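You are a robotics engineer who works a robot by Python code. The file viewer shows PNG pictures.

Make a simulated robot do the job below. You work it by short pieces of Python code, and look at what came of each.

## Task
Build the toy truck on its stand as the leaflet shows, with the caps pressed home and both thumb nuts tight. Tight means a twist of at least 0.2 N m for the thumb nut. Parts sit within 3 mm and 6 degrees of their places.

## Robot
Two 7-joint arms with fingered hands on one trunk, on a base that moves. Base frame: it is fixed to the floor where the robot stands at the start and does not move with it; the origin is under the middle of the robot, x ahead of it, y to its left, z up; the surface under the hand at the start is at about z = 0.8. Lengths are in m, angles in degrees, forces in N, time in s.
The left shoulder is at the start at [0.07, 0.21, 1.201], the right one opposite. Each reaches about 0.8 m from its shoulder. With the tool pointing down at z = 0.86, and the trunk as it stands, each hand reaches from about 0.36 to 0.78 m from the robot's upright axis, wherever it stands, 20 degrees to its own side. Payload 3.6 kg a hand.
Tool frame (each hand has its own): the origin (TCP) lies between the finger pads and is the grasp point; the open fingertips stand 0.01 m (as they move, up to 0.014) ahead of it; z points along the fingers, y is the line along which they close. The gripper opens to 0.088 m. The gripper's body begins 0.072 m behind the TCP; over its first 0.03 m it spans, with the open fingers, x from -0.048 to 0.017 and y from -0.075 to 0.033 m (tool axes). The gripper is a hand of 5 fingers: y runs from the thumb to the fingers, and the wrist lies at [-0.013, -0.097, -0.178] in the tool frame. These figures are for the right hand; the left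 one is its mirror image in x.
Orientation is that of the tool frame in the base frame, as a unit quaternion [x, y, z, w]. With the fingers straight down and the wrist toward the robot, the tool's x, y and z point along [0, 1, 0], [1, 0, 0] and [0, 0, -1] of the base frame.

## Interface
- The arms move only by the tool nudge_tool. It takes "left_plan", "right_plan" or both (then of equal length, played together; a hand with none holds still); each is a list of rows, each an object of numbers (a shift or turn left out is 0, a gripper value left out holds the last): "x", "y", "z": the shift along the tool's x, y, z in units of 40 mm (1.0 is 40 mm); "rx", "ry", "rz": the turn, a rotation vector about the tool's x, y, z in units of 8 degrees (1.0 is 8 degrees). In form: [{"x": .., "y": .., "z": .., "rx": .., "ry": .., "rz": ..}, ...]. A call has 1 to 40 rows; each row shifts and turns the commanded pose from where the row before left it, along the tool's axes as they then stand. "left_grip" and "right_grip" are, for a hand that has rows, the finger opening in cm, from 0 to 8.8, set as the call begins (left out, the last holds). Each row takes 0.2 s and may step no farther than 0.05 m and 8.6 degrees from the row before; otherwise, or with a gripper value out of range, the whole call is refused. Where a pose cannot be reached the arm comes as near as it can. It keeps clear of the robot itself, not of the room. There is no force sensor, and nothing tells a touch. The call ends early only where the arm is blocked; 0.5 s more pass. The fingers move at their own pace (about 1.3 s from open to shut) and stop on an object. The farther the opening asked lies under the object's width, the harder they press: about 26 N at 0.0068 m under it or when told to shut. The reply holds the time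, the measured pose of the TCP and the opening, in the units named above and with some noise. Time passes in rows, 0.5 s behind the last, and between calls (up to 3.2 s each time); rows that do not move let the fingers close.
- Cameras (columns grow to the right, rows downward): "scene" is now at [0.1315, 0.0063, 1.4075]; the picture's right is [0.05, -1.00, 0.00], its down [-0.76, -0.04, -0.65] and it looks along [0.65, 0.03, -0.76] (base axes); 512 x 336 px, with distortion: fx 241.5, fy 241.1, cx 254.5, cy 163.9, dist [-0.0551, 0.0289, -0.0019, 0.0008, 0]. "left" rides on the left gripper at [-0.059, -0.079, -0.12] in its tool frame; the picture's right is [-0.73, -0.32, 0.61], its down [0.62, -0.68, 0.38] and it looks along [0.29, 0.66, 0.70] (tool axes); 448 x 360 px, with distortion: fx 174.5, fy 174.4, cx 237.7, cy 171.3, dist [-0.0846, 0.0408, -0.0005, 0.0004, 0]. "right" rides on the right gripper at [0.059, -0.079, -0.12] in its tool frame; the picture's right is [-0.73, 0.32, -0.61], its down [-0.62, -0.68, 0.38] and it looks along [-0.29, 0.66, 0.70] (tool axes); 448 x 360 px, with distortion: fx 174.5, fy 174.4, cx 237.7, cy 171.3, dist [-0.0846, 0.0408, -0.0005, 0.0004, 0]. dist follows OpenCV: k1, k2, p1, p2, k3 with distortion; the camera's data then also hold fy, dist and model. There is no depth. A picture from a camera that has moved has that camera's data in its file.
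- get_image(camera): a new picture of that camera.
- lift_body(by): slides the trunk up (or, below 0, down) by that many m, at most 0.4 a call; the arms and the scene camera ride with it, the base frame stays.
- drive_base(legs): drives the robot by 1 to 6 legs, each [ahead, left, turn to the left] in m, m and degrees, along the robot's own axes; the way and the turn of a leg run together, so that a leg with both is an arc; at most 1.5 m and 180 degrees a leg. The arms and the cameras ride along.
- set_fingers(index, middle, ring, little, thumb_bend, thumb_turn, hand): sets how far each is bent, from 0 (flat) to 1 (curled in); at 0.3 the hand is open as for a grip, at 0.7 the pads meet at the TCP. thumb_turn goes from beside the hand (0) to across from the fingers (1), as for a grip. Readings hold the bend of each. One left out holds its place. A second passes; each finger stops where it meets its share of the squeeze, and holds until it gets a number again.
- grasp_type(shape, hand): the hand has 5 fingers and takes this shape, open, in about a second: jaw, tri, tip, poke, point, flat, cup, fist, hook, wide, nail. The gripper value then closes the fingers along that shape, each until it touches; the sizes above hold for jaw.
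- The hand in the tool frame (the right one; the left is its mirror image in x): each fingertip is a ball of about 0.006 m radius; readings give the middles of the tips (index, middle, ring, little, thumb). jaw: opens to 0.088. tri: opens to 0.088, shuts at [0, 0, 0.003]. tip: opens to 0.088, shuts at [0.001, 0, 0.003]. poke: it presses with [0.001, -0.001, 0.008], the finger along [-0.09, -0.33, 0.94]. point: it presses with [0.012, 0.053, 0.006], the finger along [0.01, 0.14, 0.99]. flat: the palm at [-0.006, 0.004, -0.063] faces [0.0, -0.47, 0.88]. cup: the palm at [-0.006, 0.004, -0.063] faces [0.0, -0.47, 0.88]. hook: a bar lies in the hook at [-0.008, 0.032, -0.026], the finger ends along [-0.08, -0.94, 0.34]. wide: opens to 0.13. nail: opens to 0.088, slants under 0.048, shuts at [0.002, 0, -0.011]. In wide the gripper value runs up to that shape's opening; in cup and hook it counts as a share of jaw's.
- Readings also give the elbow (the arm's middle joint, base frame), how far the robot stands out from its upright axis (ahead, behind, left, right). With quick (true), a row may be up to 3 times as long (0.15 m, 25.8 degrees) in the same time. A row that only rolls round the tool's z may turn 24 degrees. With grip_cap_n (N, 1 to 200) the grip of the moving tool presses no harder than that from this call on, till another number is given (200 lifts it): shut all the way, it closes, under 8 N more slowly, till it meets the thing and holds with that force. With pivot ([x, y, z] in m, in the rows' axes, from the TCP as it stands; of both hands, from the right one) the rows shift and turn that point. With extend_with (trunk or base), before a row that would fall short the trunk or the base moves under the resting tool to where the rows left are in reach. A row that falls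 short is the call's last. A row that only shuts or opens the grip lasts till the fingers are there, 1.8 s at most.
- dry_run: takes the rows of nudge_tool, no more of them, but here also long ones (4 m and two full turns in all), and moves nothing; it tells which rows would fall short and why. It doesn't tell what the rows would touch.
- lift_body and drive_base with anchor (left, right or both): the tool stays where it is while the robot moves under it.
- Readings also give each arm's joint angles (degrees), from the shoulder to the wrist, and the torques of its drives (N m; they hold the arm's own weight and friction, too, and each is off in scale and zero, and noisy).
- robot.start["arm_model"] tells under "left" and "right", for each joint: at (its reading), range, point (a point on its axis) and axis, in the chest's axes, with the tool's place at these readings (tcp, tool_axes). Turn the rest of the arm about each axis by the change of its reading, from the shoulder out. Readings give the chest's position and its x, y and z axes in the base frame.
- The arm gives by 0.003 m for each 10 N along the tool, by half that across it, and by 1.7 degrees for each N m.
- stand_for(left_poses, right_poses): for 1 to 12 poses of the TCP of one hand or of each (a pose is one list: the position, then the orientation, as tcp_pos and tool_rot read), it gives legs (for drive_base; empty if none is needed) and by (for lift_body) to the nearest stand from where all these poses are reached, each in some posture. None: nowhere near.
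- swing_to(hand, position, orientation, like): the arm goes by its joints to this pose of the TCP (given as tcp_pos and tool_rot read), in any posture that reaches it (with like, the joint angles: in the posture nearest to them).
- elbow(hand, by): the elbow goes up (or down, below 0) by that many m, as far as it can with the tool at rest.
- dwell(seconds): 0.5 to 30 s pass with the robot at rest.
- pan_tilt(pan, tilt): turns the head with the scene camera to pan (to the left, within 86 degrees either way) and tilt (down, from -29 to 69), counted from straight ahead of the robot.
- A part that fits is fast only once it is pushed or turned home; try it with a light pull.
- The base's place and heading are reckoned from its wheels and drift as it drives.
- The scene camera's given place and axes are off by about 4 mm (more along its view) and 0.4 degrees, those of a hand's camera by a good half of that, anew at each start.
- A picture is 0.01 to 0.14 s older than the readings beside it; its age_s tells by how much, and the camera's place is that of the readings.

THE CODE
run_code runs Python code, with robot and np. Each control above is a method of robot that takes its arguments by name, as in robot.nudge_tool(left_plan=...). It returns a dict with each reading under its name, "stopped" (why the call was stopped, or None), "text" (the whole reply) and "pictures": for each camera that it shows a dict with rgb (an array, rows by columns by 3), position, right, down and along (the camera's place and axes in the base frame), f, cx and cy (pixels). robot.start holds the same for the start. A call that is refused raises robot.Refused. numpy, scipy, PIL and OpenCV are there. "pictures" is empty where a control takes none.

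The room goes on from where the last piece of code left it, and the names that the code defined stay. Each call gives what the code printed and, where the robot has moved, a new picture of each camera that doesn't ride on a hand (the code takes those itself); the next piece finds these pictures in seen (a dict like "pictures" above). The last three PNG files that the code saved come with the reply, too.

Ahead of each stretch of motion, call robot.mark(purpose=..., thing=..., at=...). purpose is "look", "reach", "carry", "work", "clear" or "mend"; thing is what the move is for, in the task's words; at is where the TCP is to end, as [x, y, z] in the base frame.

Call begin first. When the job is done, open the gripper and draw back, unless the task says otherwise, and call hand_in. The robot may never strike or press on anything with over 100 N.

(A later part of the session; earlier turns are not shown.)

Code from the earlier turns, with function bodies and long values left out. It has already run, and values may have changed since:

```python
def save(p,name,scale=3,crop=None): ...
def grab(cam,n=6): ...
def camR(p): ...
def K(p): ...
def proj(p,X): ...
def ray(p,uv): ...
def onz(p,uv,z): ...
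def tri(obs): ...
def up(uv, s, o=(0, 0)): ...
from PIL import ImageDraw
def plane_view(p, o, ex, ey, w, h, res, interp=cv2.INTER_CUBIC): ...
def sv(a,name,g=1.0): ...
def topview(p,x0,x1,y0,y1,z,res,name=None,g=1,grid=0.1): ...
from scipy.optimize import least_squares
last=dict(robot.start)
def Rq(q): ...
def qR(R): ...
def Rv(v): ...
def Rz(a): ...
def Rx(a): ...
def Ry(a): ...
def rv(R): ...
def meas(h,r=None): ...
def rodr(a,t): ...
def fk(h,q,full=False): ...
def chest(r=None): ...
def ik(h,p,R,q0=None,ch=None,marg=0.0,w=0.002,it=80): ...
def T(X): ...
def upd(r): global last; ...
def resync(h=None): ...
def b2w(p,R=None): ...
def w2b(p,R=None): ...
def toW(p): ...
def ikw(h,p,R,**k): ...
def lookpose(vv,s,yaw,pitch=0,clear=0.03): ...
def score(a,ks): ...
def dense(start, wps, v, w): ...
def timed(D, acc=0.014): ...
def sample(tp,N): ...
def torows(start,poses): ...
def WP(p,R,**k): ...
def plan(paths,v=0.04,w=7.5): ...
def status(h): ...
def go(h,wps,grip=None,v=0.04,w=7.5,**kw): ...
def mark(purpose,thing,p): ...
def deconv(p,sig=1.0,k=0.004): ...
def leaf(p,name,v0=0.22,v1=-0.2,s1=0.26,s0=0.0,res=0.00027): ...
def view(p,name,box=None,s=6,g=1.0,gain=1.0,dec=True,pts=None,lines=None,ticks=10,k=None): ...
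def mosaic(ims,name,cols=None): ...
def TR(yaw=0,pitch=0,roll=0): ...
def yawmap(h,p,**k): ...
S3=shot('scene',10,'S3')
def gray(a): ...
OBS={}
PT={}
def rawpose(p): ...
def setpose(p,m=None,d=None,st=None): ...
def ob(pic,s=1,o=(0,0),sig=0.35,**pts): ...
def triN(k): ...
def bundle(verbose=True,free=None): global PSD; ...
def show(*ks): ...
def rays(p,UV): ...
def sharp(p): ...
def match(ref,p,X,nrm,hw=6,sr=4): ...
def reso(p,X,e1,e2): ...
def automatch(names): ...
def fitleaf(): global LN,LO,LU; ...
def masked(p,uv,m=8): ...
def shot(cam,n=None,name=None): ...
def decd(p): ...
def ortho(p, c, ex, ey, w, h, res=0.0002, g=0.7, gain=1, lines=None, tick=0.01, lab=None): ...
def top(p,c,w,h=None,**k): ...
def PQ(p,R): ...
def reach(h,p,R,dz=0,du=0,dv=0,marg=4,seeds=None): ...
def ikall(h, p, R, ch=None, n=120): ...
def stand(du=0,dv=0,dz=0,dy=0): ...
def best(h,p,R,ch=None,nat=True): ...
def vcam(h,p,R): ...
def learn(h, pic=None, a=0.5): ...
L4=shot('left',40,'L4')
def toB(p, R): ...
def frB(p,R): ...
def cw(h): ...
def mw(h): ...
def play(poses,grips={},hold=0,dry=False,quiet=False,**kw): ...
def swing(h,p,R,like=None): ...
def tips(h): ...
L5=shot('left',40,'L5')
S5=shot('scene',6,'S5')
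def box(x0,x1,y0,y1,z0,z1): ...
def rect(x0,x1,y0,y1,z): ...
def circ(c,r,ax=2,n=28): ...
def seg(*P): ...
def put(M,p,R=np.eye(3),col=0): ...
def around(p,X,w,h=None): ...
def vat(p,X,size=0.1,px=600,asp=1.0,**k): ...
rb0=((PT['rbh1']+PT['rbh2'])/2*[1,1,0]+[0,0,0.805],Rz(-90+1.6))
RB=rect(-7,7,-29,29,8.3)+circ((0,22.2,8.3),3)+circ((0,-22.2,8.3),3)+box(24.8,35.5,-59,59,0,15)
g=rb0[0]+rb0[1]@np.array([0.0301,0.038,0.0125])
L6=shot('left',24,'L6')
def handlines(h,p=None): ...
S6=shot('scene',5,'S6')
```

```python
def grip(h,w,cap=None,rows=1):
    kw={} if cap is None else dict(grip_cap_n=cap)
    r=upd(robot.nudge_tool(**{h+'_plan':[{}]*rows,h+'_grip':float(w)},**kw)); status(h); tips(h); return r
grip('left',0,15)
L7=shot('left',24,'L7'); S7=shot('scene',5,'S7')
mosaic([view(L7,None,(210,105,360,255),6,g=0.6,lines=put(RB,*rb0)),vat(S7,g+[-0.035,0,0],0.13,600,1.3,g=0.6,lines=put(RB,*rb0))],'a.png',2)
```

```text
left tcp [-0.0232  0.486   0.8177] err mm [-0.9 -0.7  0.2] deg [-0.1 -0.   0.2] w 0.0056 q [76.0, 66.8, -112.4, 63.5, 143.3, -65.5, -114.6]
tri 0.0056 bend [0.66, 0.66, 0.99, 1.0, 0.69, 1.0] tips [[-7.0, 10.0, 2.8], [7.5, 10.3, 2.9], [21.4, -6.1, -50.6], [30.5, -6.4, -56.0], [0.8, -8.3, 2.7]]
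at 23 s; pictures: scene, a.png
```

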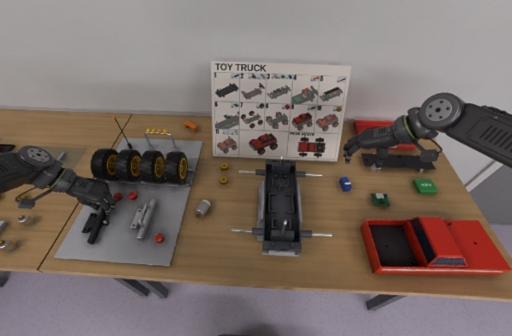

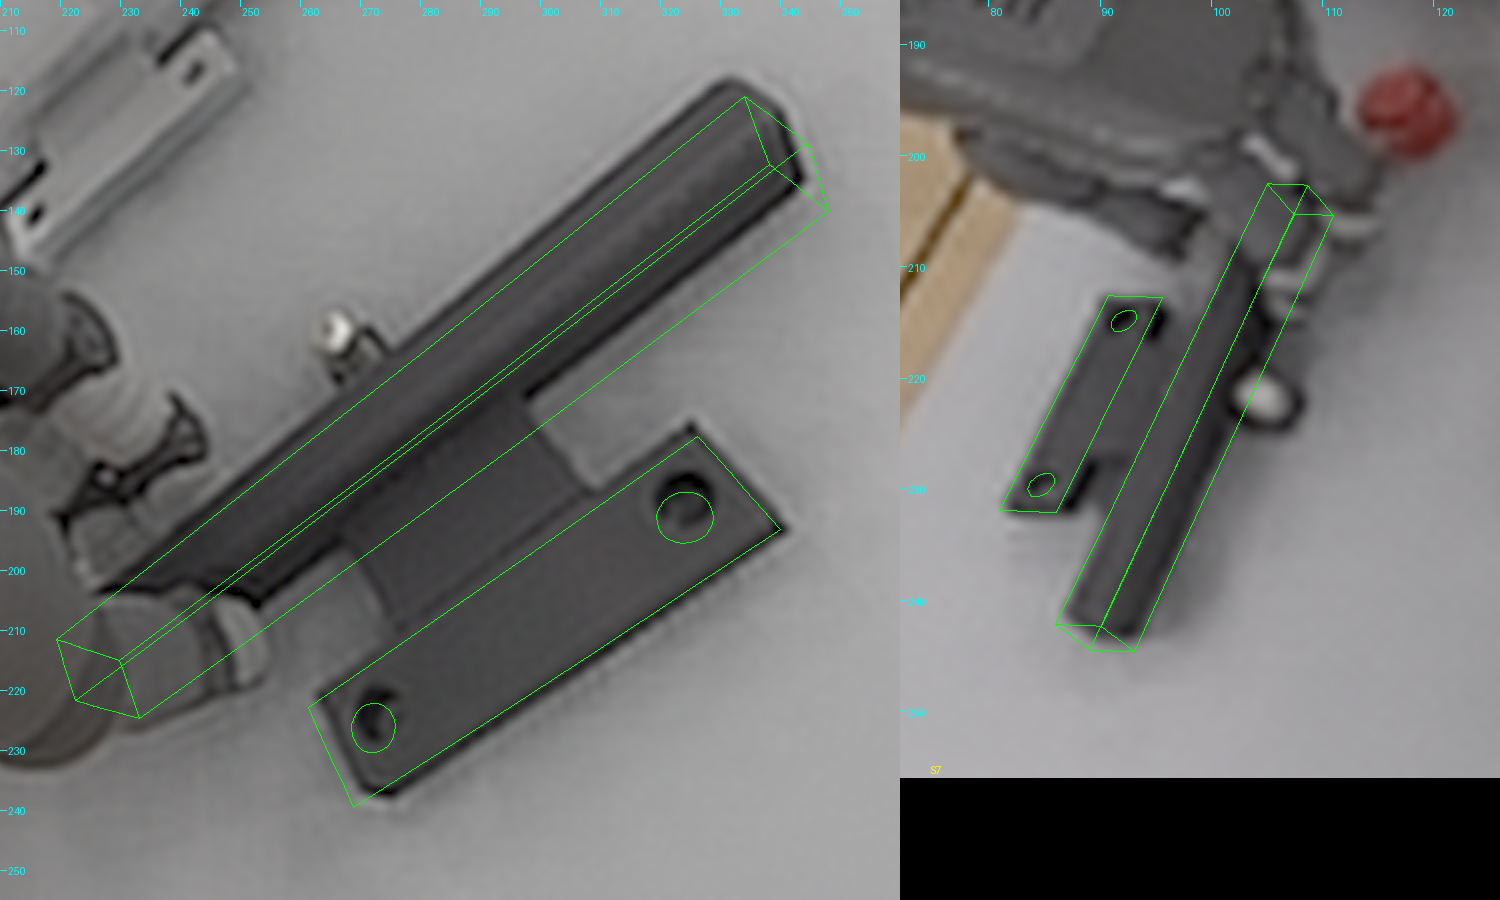

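```python
CC=np.array([0.0102,-0.0051,0.869])
p0,R0_=cw('left')
pre=np.array([0.1666,0.0329,0.8815+0.022])
path=[WP(p0+[0,0,0.045],R0_,v=0.015,r=0.02),WP((-0.02,0.36,0.935),TR(-70),r=0.06),WP((0.10,0.12,0.955),TR(-15),r=0.06),WP(pre+[0,0,0.035],TR(0),r=0.025,v=0.03),WP(pre,TR(0),v=0.012)]
r=go('left',path,dry=True)
if 'every row' in r['text']:
    mark('carry','rear bumper',pre)
    go('left',path); tips('left')
    L8=shot('left',30,'L8'); S8=shot('scene',6,'S8'); R8=shot('right',40,'R8')
    automatch(['L8','S8','R8']); bundle(['L8','S8','R8'])
    view(L8,'a.png',s=3,g=0.7,ticks=20)
    X=CC+[0.14,0,0.015]
    mosaic([vat(P,X,0.17,760,0.9,g=0.6) for P in (S8,R8)],'b.png',2)
```

```text
22 rows: every row is in reach
left tcp [0.1679 0.0349 0.9046] err mm [1.3 2.  1.1] deg [0.1 0.1 0. ] w 0.0056 q [87.4, 7.6, -109.9, 68.9, 55.9, -57.1, 79.3]
tri 0.0056 bend [0.67, 0.66, 1.0, 1.0, 0.69, 1.0] tips [[-7.0, 10.0, 2.8], [8.6, 9.3, 2.9], [21.8, -3.7, -54.8], [31.1, -5.2, -58.9], [1.3, -9.1, 2.9]]
scene [ 5.94 -2.78 -3.53  0.07  0.16 -0.36] +- [1.12 1.47 1.35 0.1  0.08 0.06]
left [ 1.76  1.    2.98 -0.18 -0.02 -0.24] +- [0.89 0.72 1.14 0.07 0.06 0.06]
right [-0.02 -0.88 -2.22  0.03  0.2   0.42] +- [0.81 0.71 1.19 0.06 0.06 0.07]
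{0: array([ 0.15, -2.25, -0.38]), 2: array([-0.71, -0.09,  0.01])}
L8 22 med 0.11 [-0.33  0.25  0.16 -0.01 -0.01  0.  ] []
S8 26 med 0.09 [ 0.15  0.02  0.08  0.01 -0.01 -0.  ] []
R8 13 med 0.08 [-0.    0.02 -0.08  0.    0.01 -0.  ] []
at 29 s; pictures: scene, a.png, b.png
```

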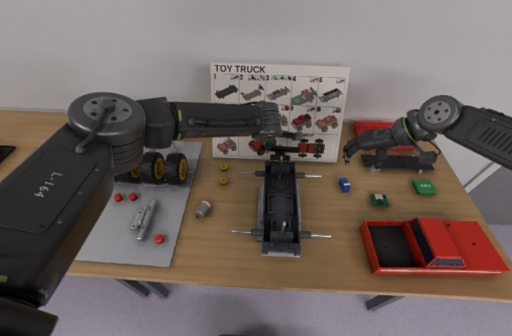

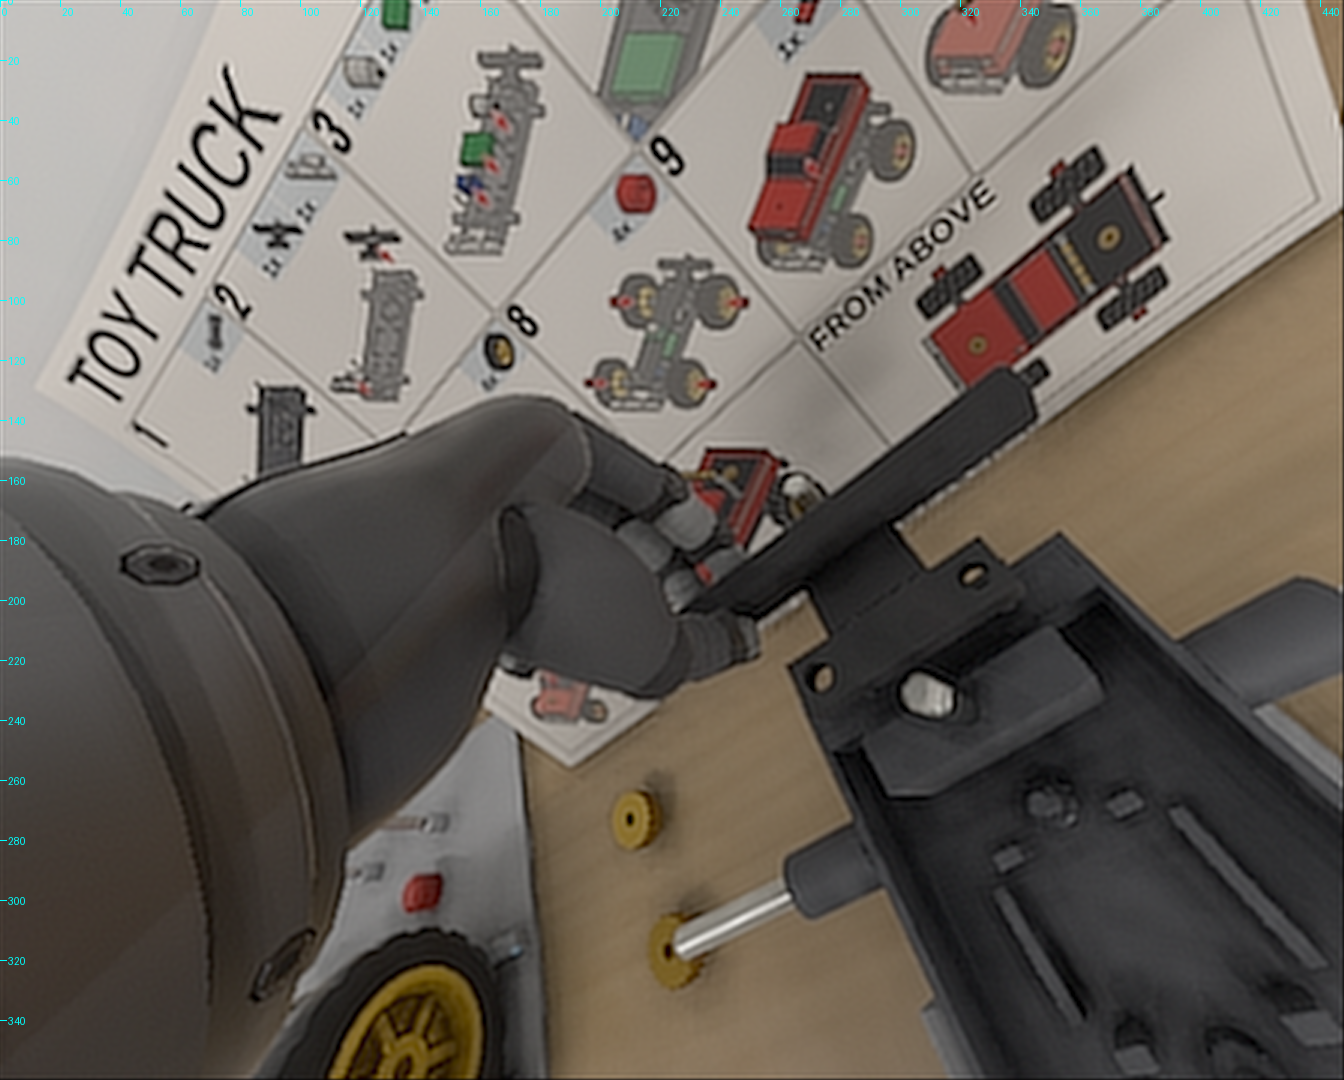

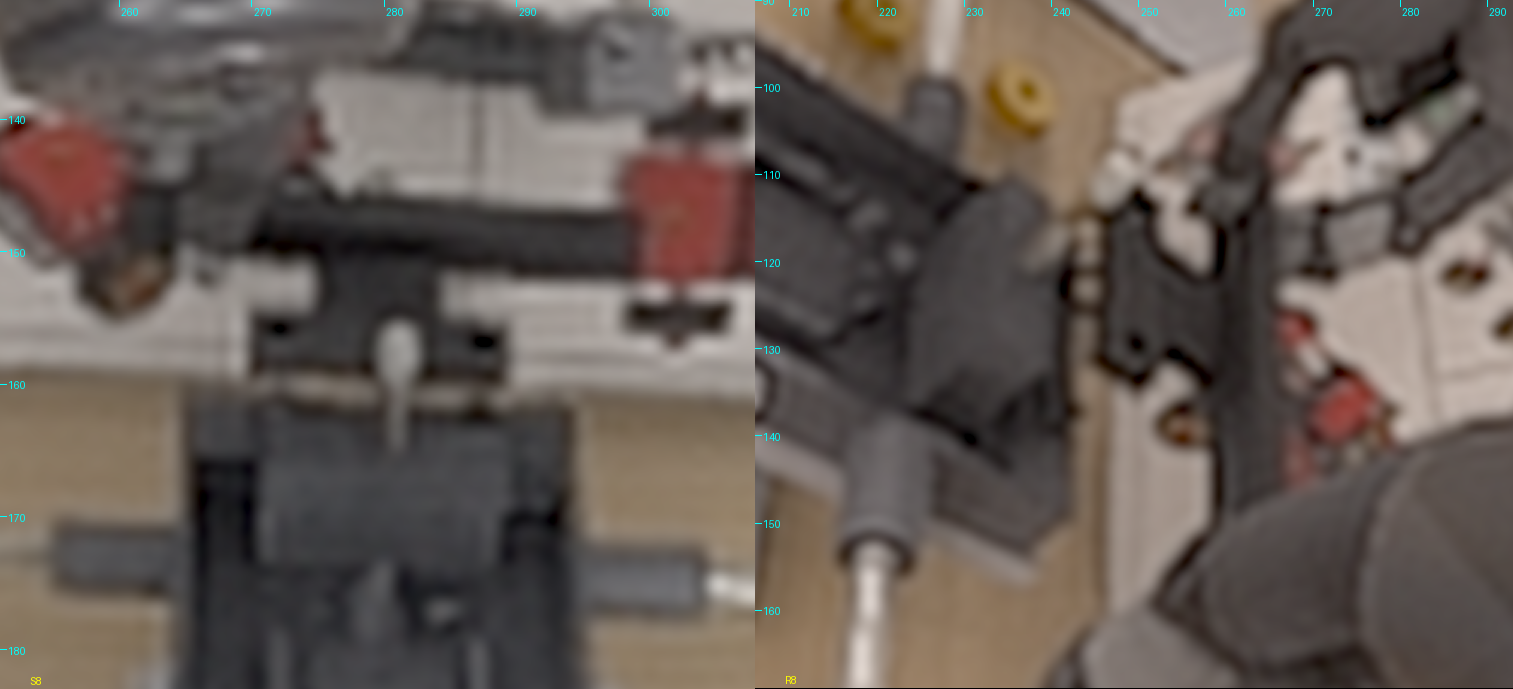

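```python
view(L8,'a.png',(245,110,375,270),8,g=0.5)
view(L8,'b.png',(270,200,448,360),7,g=0.5)
```

```text
at 29 s; pictures: a.png, b.png
```

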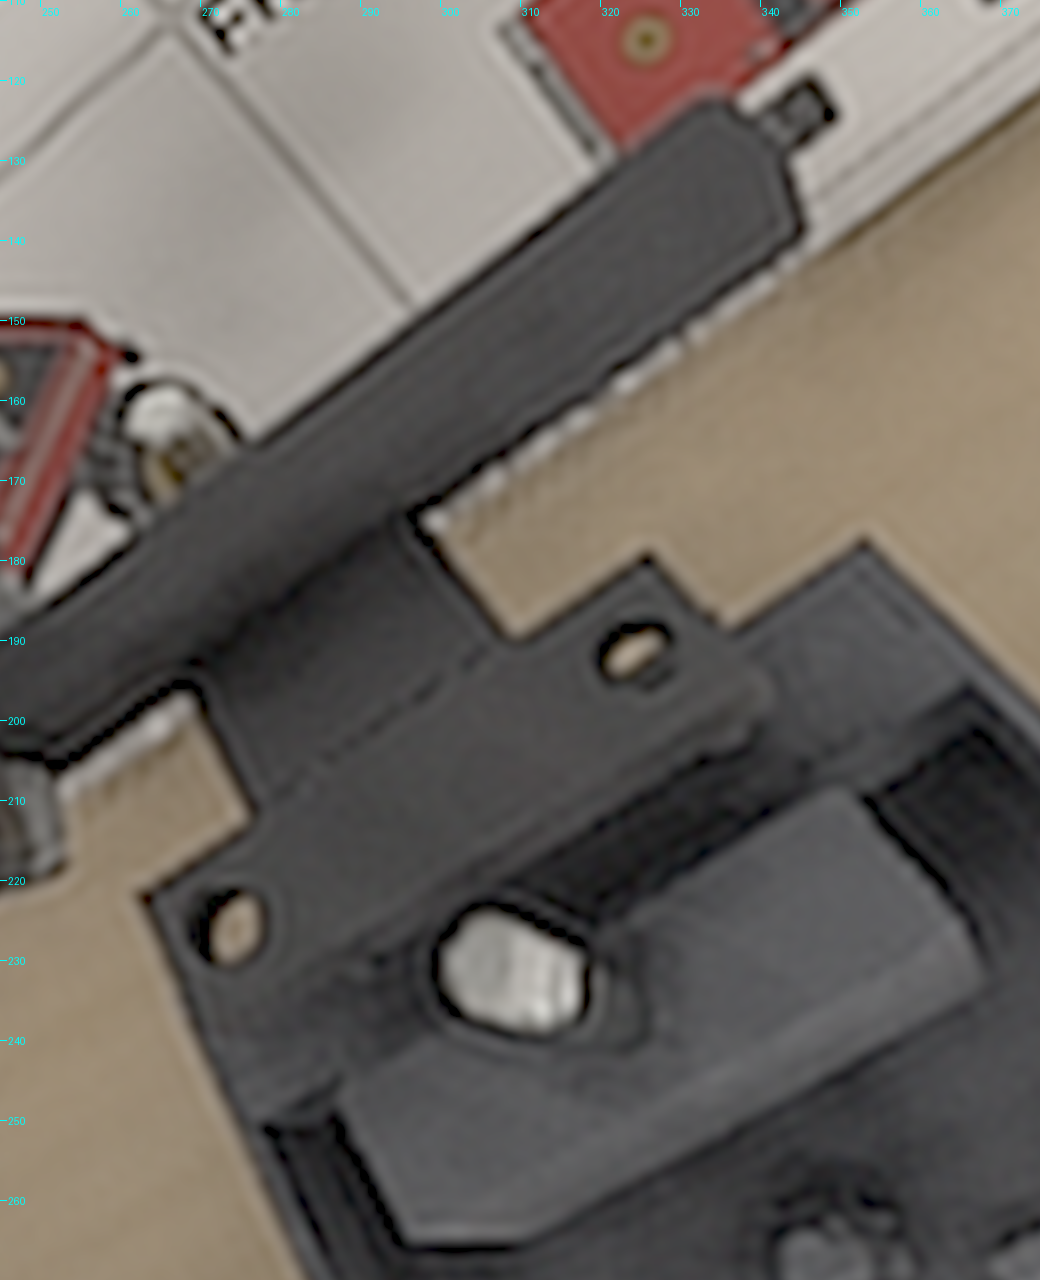

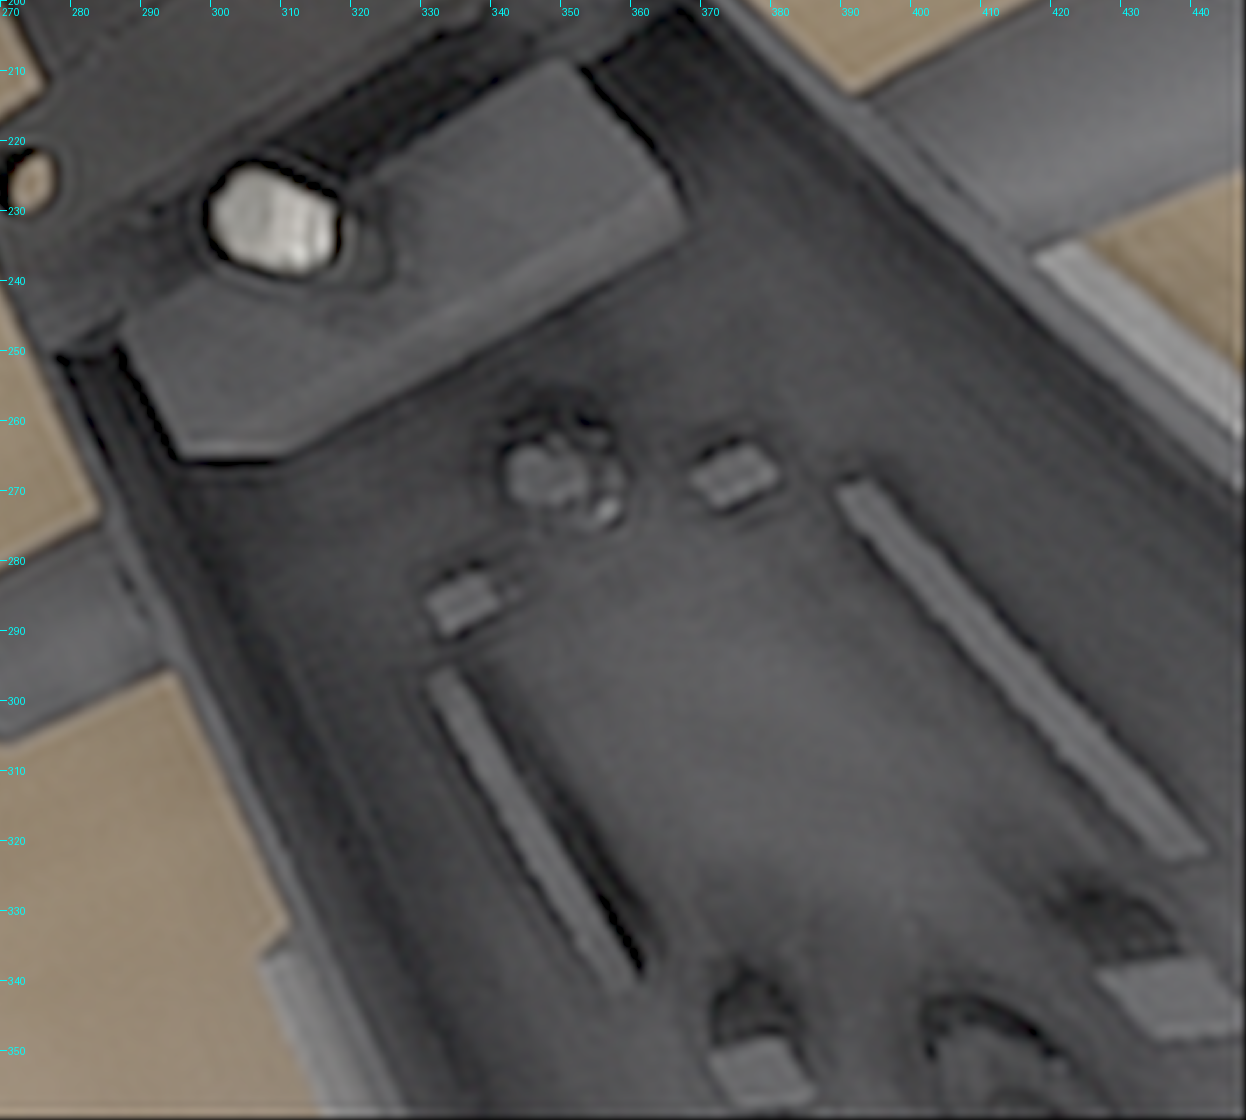

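```python
def px(q,s,o): return np.array(q,float)/s+np.array(o)
def fitpose(obs,p0,R0_,sp=(5,5,5),sr=(5,5,5),verbose=True):
    # obs: (picture, model point mm, pixel, sigma)
    def f(x):
        p=p0+x[:3]/1000; R=Rv(x[3:])@R0_
        return np.r_[np.concatenate([(proj(P,p+R@np.array(m,float)/1000)-np.array(uv))/s for P,m,uv,s in obs]),x/np.r_[sp,sr]]
    r=least_squares(f,np.zeros(6)); sd=np.sqrt(np.diag(np.linalg.inv(r.jac.T@r.jac)))
    p=p0+r.x[:3]/1000; R=Rv(r.x[3:])@R0_
    if verbose:
        print('pose mm',np.round(p*1000,1),'delta',np.round(r.x,1),'sd',np.round(sd,1))
        print(' res',[np.round(proj(P,p+R@np.array(m,float)/1000)-np.array(uv),1).tolist() for P,m,uv,s in obs])
    return p,R
ob('L8',8,(245,110),cRR=(866,539),bRRf=(843,788),bRRn=(950,918),bRLn=(405,1240),bRLf=(338,1092),iRR=(971,683),iRL=(258,1124),studR=(478,968))
ob('R2',8,(130,260),iRR=(878,308),iRL=(330,298))
ob('R3',7,(0,240),iRR=(795,304))
ob('L8',7,(270,200),clR=(532,472),kRL=(462,603),kRR=(733,475),kFL=(762,1072),wLr=(441,675),wLf=(622,985),wRr=(852,486),wRf=(1188,855))
ob('R2',8,(130,260),kRL=(472,658),kRR=(681,647),wLr=(409,687),wRr=(717,664))
ob('R3',7,(0,240),kRR=(341,743),wRr=(429,750))
ob('L8','L3',nut1=(630,819),nut2=(669,951),aRL=(682,945))
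OBS['clR'].pop('R3'); OBS['rpR'].pop('R4')
bundle(['L8','R2','R3']); show('rpL','rpR','cRR','iRR','iRL','bRRf','bRRn','bRLn','bRLf','studR','clR','kRL','kRR','wLr','wRr')
o=(245,110)
hL=tri([(L8,px((229,928),8,o)),(S8,(272.08,155.77))]); hR=tri([(L8,px((636,654),8,o)),(S8,(287.55,156.75)),(R8,(249.6,129.6))]); print(hL,hR)
m5=lambda q:np.round((onz(L5,px(q,10,(250,150)),0.8133)-rb0[0])@rb0[1]*1000,1)
print([m5(q) for q in [(441,818),(905,514),(1018,641),(785,592),(540,742)]],(PT['ball']-rb0[0])@rb0[1])
obs=[(L8,(0,22.2,8.3),px((229,928),8,o),.3),(L8,(0,-22.2,8.3),px((636,654),8,o),.3),(L8,(7,29,8.3),px((137,897),8,o),.5),(L8,(7,-29,8.3),px((649,551),8,o),.5),(L8,(-7,-29,8.3),px((773,686),8,o),.6),(L8,(46.7,0,14.9),px((162,415),8,o),.6),(S8,(0,22.2,8.3),(272.08,155.77),.25),(S8,(0,-22.2,8.3),(287.55,156.75),.25),(R8,(0,-22.2,8.3),(249.6,129.6),.4)]
rb1=fitpose(obs,CC+[0.1263,0,0.022],np.eye(3))
mosaic([vat(P,CC+[0.15,0,0.03],0.15,510,1,g=0.55,lines=put(RB,*rb1)) for P in (L8,S8,R8)],'b.png',3)
```

```text
scene [ 5.88 -2.83 -3.73  0.06  0.16 -0.37] +- [1.12 1.46 1.35 0.09 0.08 0.06]
left [ 1.71  0.84  2.74 -0.22 -0.02 -0.24] +- [0.89 0.7  1.13 0.06 0.06 0.06]
right [-0.05 -0.84 -2.28  0.04  0.21  0.41] +- [0.8  0.7  1.18 0.06 0.06 0.07]
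{0: array([ 0.12, -2.24, -0.38]), 2: array([-0.74, -0.15,  0.02])}
L8 38 med 0.12 [-0.4   0.25  0.19 -0.01  0.02  0.02] []
R2 58 med 0.12 [ 0.48 -0.41  0.38  0.   -0.04  0.03] [('aRL', [1.1, 0.5]), ('bRRf', [-0.7, 1.0])]
R3 45 med 0.08 [-0.19  0.47 -0.4  -0.03  0.02 -0.  ] []
rpL [136.6  16.9 878.8] +- [0.6 0.6 1.6] 4
rpR [136.5 -27.3 879.6] +- [0.6 0.6 1.7] 3
cRR [144.4 -50.3 868.4] +- [0.7 0.6 1.8] 2
iRR [126.9 -47.1 870.4] +- [0.6 0.6 1.6] 3
iRL [127.4  35.8 870.7] +- [0.6 0.6 1.7] 2
bRRf [121.3 -31.7 887.4] +- [0.6 0.6 1.6] 3
bRRn [108.4 -31.5 889.9] +- [0.6 0.6 1.6] 3
bRLn [108.   20.7 888.9] +- [0.6 0.6 1.6] 2
bRLf [122.   21.  885.8] +- [0.6 0.6 1.7] 2
studR [115.2  -4.7 922.5] +- [0.6 0.5 1.5] 5
clR [ 94.4  -5.1 872.2] +- [0.6 0.6 1.8] 2
kRL [ 87.5   9.  866.2] +- [0.6 0.6 1.8] 2
kRR [ 87.5 -19.4 868. ] +- [0.6 0.6 1.6] 3
wLr [ 83.1  16.5 858.5] +- [0.6 0.6 1.8] 2
wRr [ 83.4 -26.5 861.2] +- [0.6 0.6 1.6] 3
(array([0.1359, 0.0182, 0.9016]), [array([-1. , -0.2]), array([0.2, 0.2])]) (array([ 0.1362, -0.026 ,  0.9   ]), [array([-0.1, -0.7]), array([-0. ,  0.1]), array([-0.1, -0.1])])
[array([ 5.9, 28. ,  8.3]), array([  6.4, -28. ,   8.3]), array([ -8.7, -28.3,   8.3]), array([  6.5, -14.4,   8.3]), array([ 7.1, 14.6,  8.3])] [ 0.0463 -0.0002  0.0148]
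pose mm [136.5  -3.7 891.3] delta [-0.   1.4  0.3 -0.8 -2.9 -1.1] sd [0.3 0.2 0.5 1.1 1.3 0.4]
 res [[-0.4, -0.1], [0.2, 0.2], [0.2, 0.3], [0.8, -0.5], [-1.1, -1.4], [-0.1, -0.2], [-0.1, 0.6], [-0.1, 0.3], [-0.3, -0.3]]
at 29 s; pictures: b.png
```

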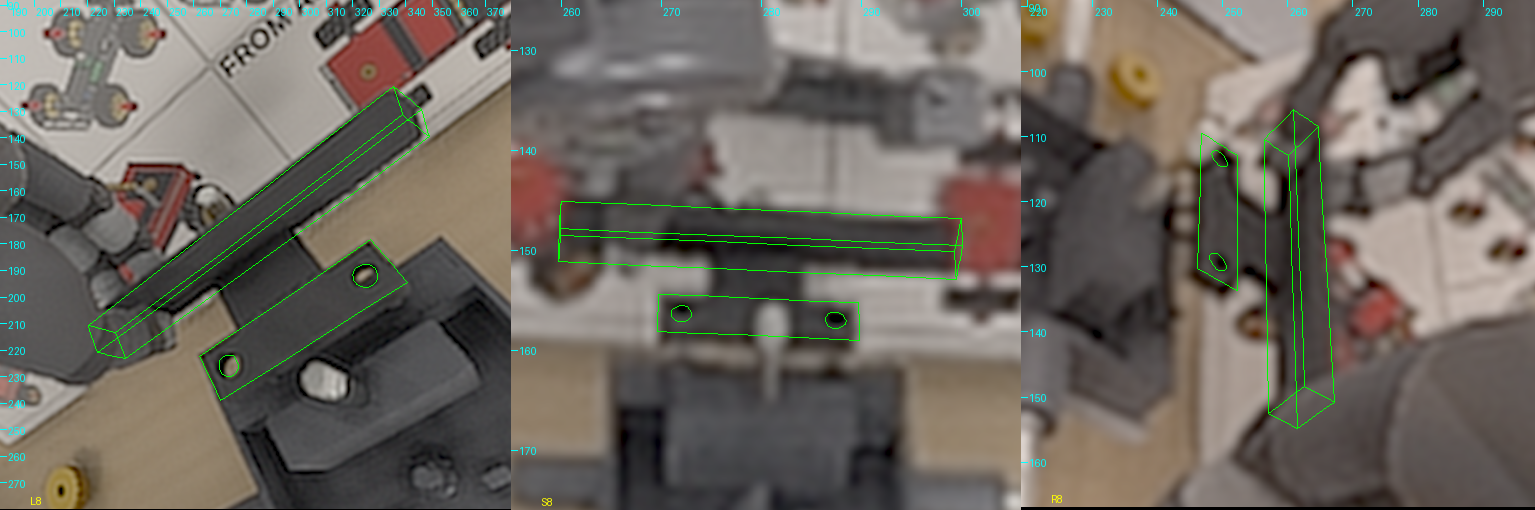

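```python
RB=rect(-8.3,6.3,-28.2,28.2,8.3)+circ((0,22.2,8.3),3)+circ((0,-22.2,8.3),3)+box(24.8,35.2,-59,59,0,15)
obs=[(L8,(0,22.2,8.3),px((229,928),8,o),.3),(L8,(0,-22.2,8.3),px((636,654),8,o),.3),(L8,(6.2,28.2,8.3),px((137,897),8,o),.5),(L8,(6.2,-28.2,8.3),px((649,551),8,o),.5),(L8,(-8.3,-28.2,8.3),px((773,686),8,o),.8),(L8,(46.3,0,14.8),px((162,415),8,o),.6),(S8,(0,22.2,8.3),(272.08,155.77),.25),(S8,(0,-22.2,8.3),(287.55,156.75),.25),(R8,(0,-22.2,8.3),(249.6,129.6),.4)]
rb1=fitpose(obs,CC+[0.1263,0,0.022],np.eye(3))
def tool_for(h,now,goal,frac=1.0):
    # tool pose that takes a held part from pose now to pose goal
    p,R=cw(h); dR=Rv(frac*rv(goal[1]@now[1].T)); return goal[0]+dR@(p-now[0]),dR@R
seat=np.array([0.1365,-0.0052,0.8695-0.0038])
pa,Ra=tool_for('left',rb1,(seat+[0,0,0.013],np.eye(3)),0.7); pb=pa+[0,0,-0.0115]
print(pa,rv(Ra@cw('left')[1].T))
go('left',[WP(pa,Ra,v=0.005,r=0),WP(pb,Ra,v=0.003)])
L9=shot('left',24,'L9'); S9=shot('scene',5,'S9'); R9=shot('right',30,'R9')
ex=(seat+[0,0,0.0015],Rv(0.3*rv(rb1[1])))
mosaic([vat(P,CC+[0.14,0,0.01],0.11,510,1,g=0.5) for P in (L9,S9,R9)]+[vat(P,CC+[0.14,0,0.01],0.11,510,1,g=0.5,lines=put(RB,*ex)) for P in (L9,S9,R9)],'b.png',3)
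```

```text
pose mm [136.6  -3.7 891.8] delta [ 0.1  1.4  0.8  0.3 -3.  -0.4] sd [0.3 0.2 0.5 1.1 1.3 0.5]
 res [[-0.6, -0.2], [0.2, -0.4], [1.1, 0.6], [0.3, 0.4], [-0.8, 0.2], [-0.3, -0.0], [0.0, 0.4], [-0.0, 0.2], [-0.2, -0.2]]
[0.1664 0.0317 0.8892] [-0.1918  2.0828  0.3137]
left tcp [0.1654 0.0314 0.8792] err mm [-0.9 -0.3  1.5] deg [-0.1  0.4  0. ] w 0.0061 q [85.1, 5.6, -111.1, 64.0, 58.6, -54.8, 77.2]
at 31 s; pictures: scene, b.png
```

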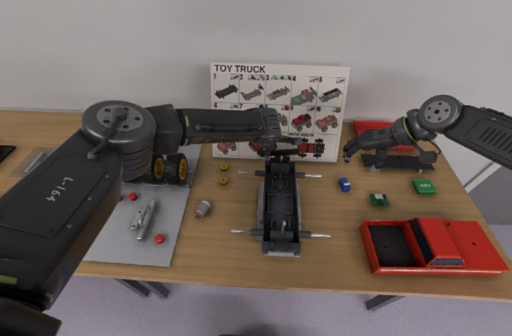

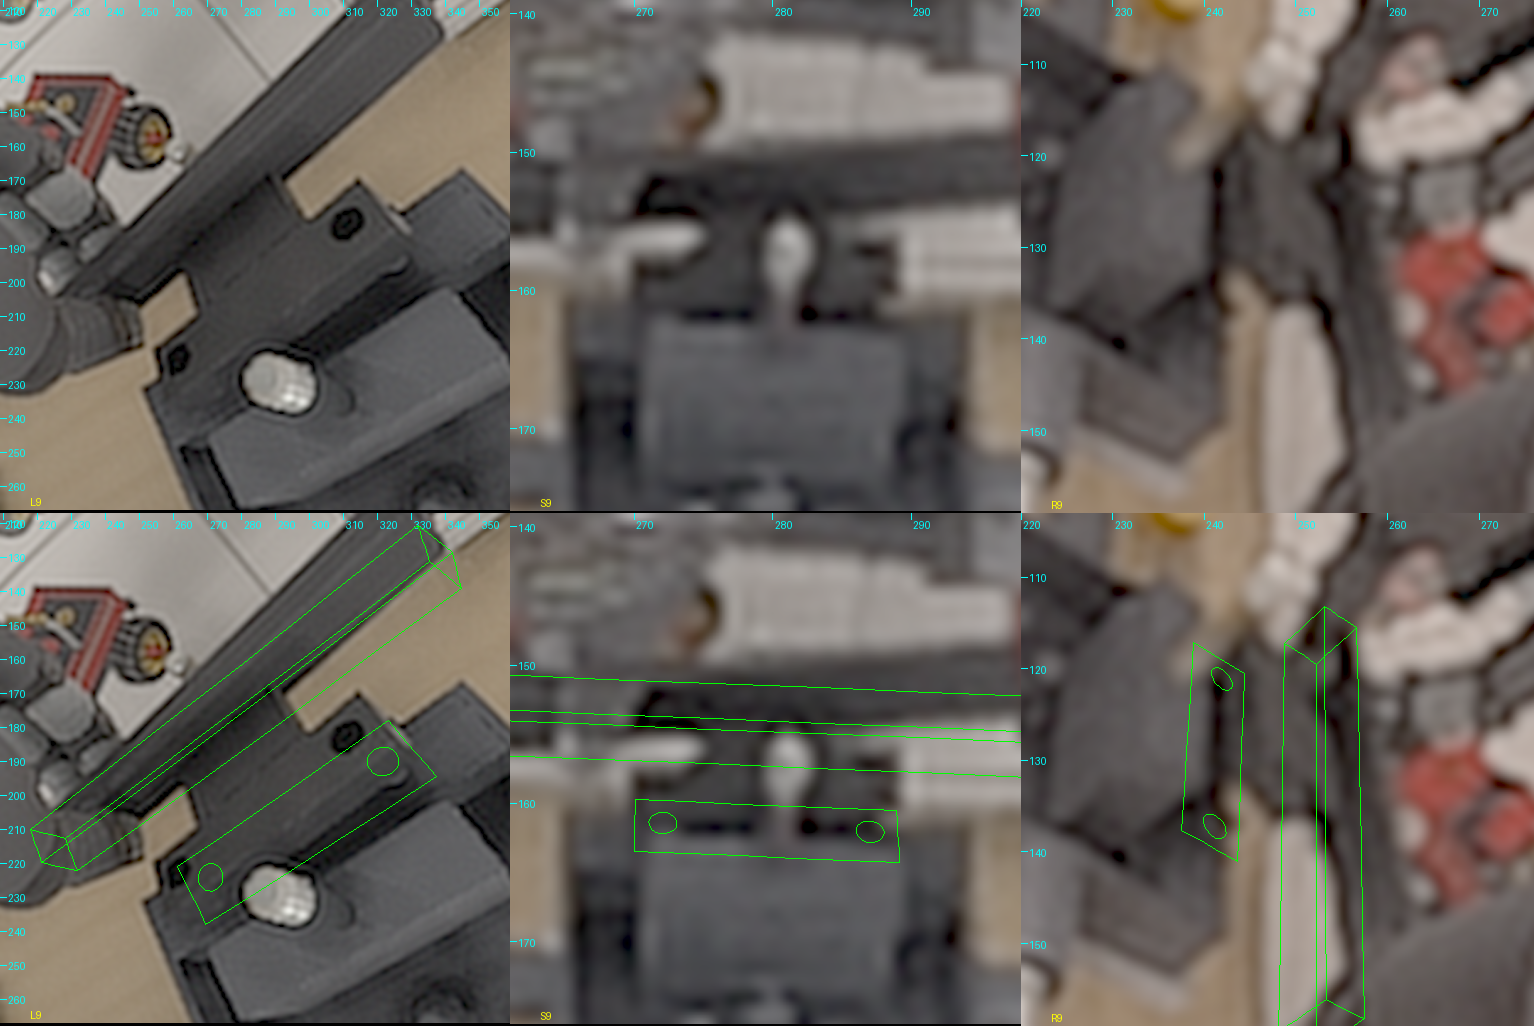

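```python
automatch(['L9','S9','R9']); bundle(['L9','S9','R9'])
tips('left')
pegs=sum([put(circ((126.3,s*22.15,0),2.3)+circ((126.3,s*22.15,10),2.3),CC,col=1) for s in(1,-1)],[])
view(L9,'a.png',(215,95,365,260),7,g=0.5)
mosaic([view(S9,None,(255,140,305,172),15,g=0.5,lines=pegs),view(R9,None,(228,105,272,160),14,g=0.5,lines=pegs)],'b.png')
```

```text
scene [ 5.71 -2.84 -3.9   0.07  0.17 -0.34] +- [1.09 1.44 1.32 0.09 0.08 0.06]
left [ 1.35  0.54  2.54 -0.22 -0.02 -0.22] +- [0.84 0.66 1.11 0.06 0.05 0.06]
right [-0.07 -0.91 -2.45  0.03  0.21  0.44] +- [0.79 0.68 1.16 0.06 0.06 0.06]
{0: array([ 0.08, -2.23, -0.38]), 2: array([-0.66,  0.03,  0.01])}
L9 19 med 0.13 [ 0.45  0.22  0.57  0.   -0.04 -0.01] []
S9 30 med 0.07 [ 0.12 -0.04  0.07  0.   -0.01 -0.01] []
R9 15 med 0.08 [-0.07  0.03 -0.07  0.    0.03 -0.  ] []
tri 0.0061 bend [0.66, 0.65, 1.0, 1.0, 0.69, 1.0] tips [[-4.4, 9.6, 2.0], [9.0, 11.8, 4.2], [21.8, -3.7, -54.8], [31.1, -5.2, -58.9], [0.7, -8.2, 2.2]]
at 31 s; pictures: a.png, b.png
```

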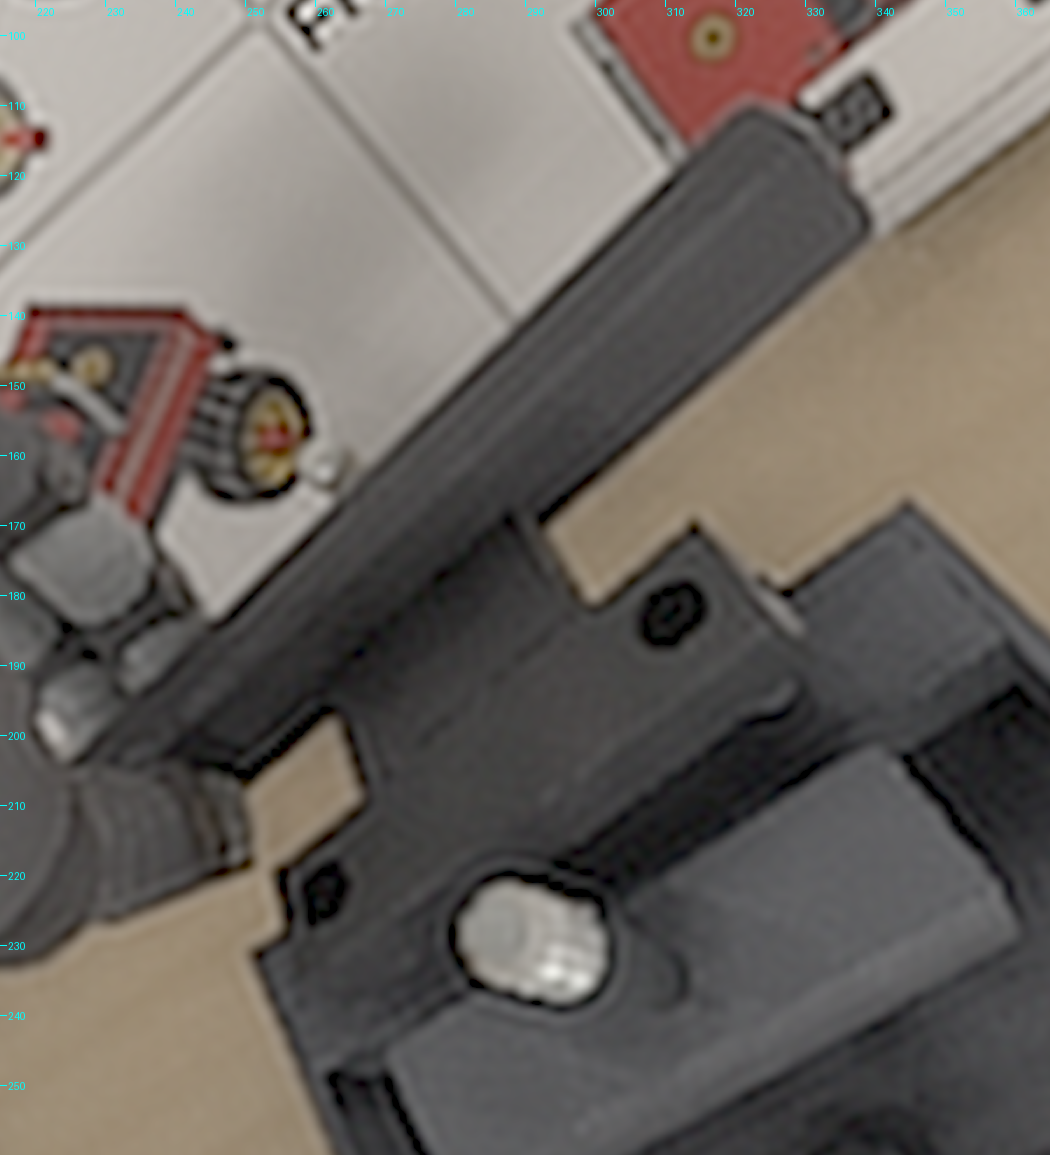

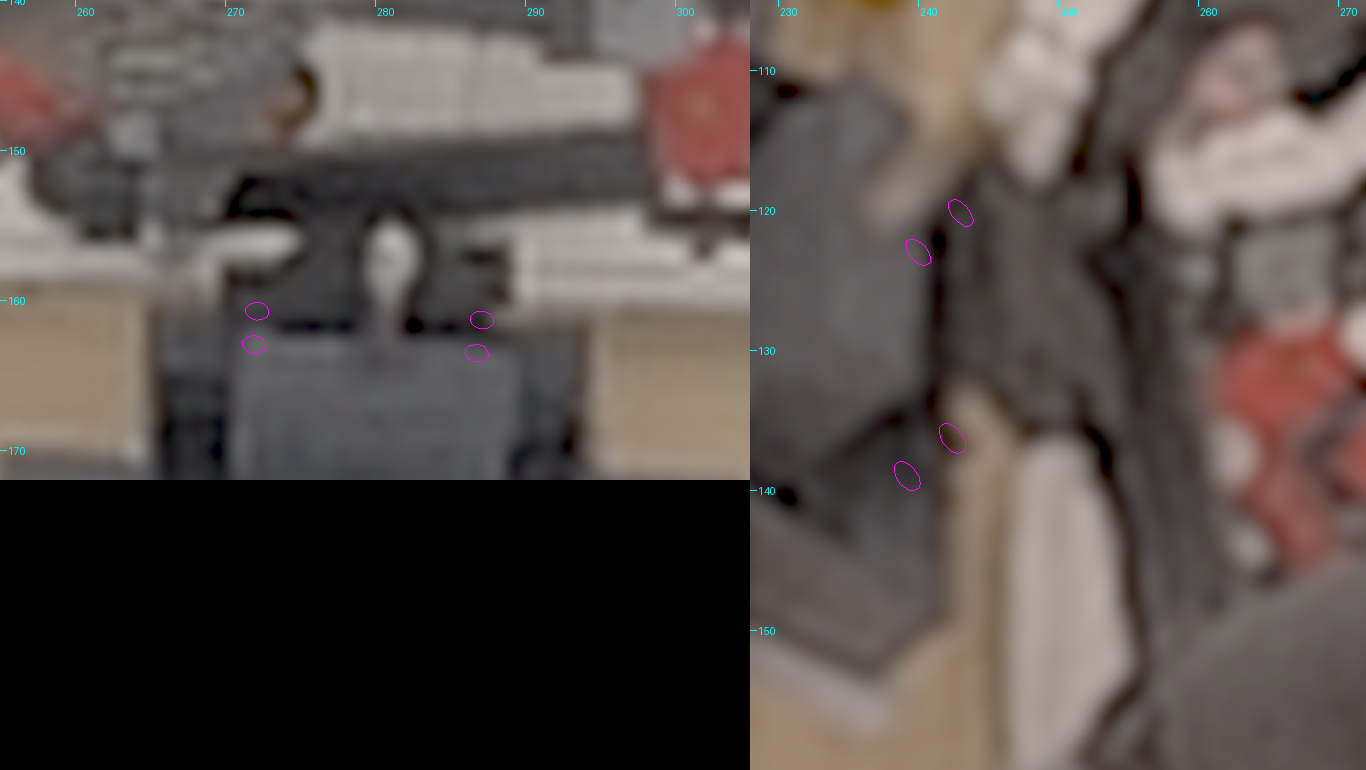

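```python
o=(215,95)
obs=[(L9,(0,22.2,8.3),px((325,891),7,o),.4),(L9,(0,-22.2,8.3),px((673,613),7,o),.3),(L9,(6.2,28.2,8.3),px((277,872),7,o),.6),(L9,(6.2,-28.2,8.3),px((695,519),7,o),.5),(L9,(-8.3,-28.2,8.3),px((797,668),7,o),1),(L9,(46.3,0,14.8),px((324,467),7,o),.6),(L9,(6.8,14.5,8.3),px((367,803),7,o),.6),(L9,(6.8,-14.5,8.3),px((594,610),7,o),.6),(S9,(0,-22.2,8.3),(287.3,158.9),.8),(S9,(6.2,-28.2,8.3),(288.9,156.3),.5),(S9,(30,0,7.5),(279.5,152.5),.6),(R9,(6.2,-28.2,8.3),(247.3,135.5),.8)]
rb2=fitpose(obs,CC+[0.1263,0,0.008],np.eye(3),sr=(20,20,20))
for k,q in dict(cRR=(908,498),bRRf=(877,745),iRR=(1020,680),iRL=(327,1072),studR=(494,933)).items(): print(k,proj(L9,PT[k])-px(q,7,o))
for s in (1,-1): print('hole underside',np.round((rb2[0]+rb2[1]@[0,s*0.0222,0.0038])*1000,1))
print('inner edge',np.round((rb2[0]+rb2[1]@[-0.0083,0,0.0038])*1000,1))
RB2=RB+box(-8.3,6.3,-28.2,28.2,3.8,8.3)
mosaic([vat(P,CC+[0.145,0,0.015],0.14,760,0.8,g=0.5,lines=put(RB2,*rb2)+pegs) for P in (L9,S9,R9)],'b.png',2)
```

```text
pose mm [135.8  -4.3 882.9] delta [-0.7  0.8  5.9 -7.8 16.2 -0.8] sd [0.4 0.2 0.8 0.9 0.9 0.5]
 res [[0.5, -0.0], [0.6, 0.1], [-0.2, 0.3], [0.3, 1.2], [-2.1, -5.0], [0.0, -0.7], [-0.4, -0.9], [-2.1, 1.4], [-0.3, -1.4], [0.0, -0.0], [-0.3, 0.5], [3.0, 0.4]]
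cRR [0.5647 0.2007]
bRRf [ 0.7849 -0.417 ]
iRR [-1.2894 -5.6042]
iRL [-0.6093  0.2782]
studR [0.4107 0.0326]
hole underside [136.7  18.2 883.5]
hole underside [136.9 -25.8 889.6]
inner edge [128.8  -3.5 888.8]
at 31 s; pictures: b.png
```

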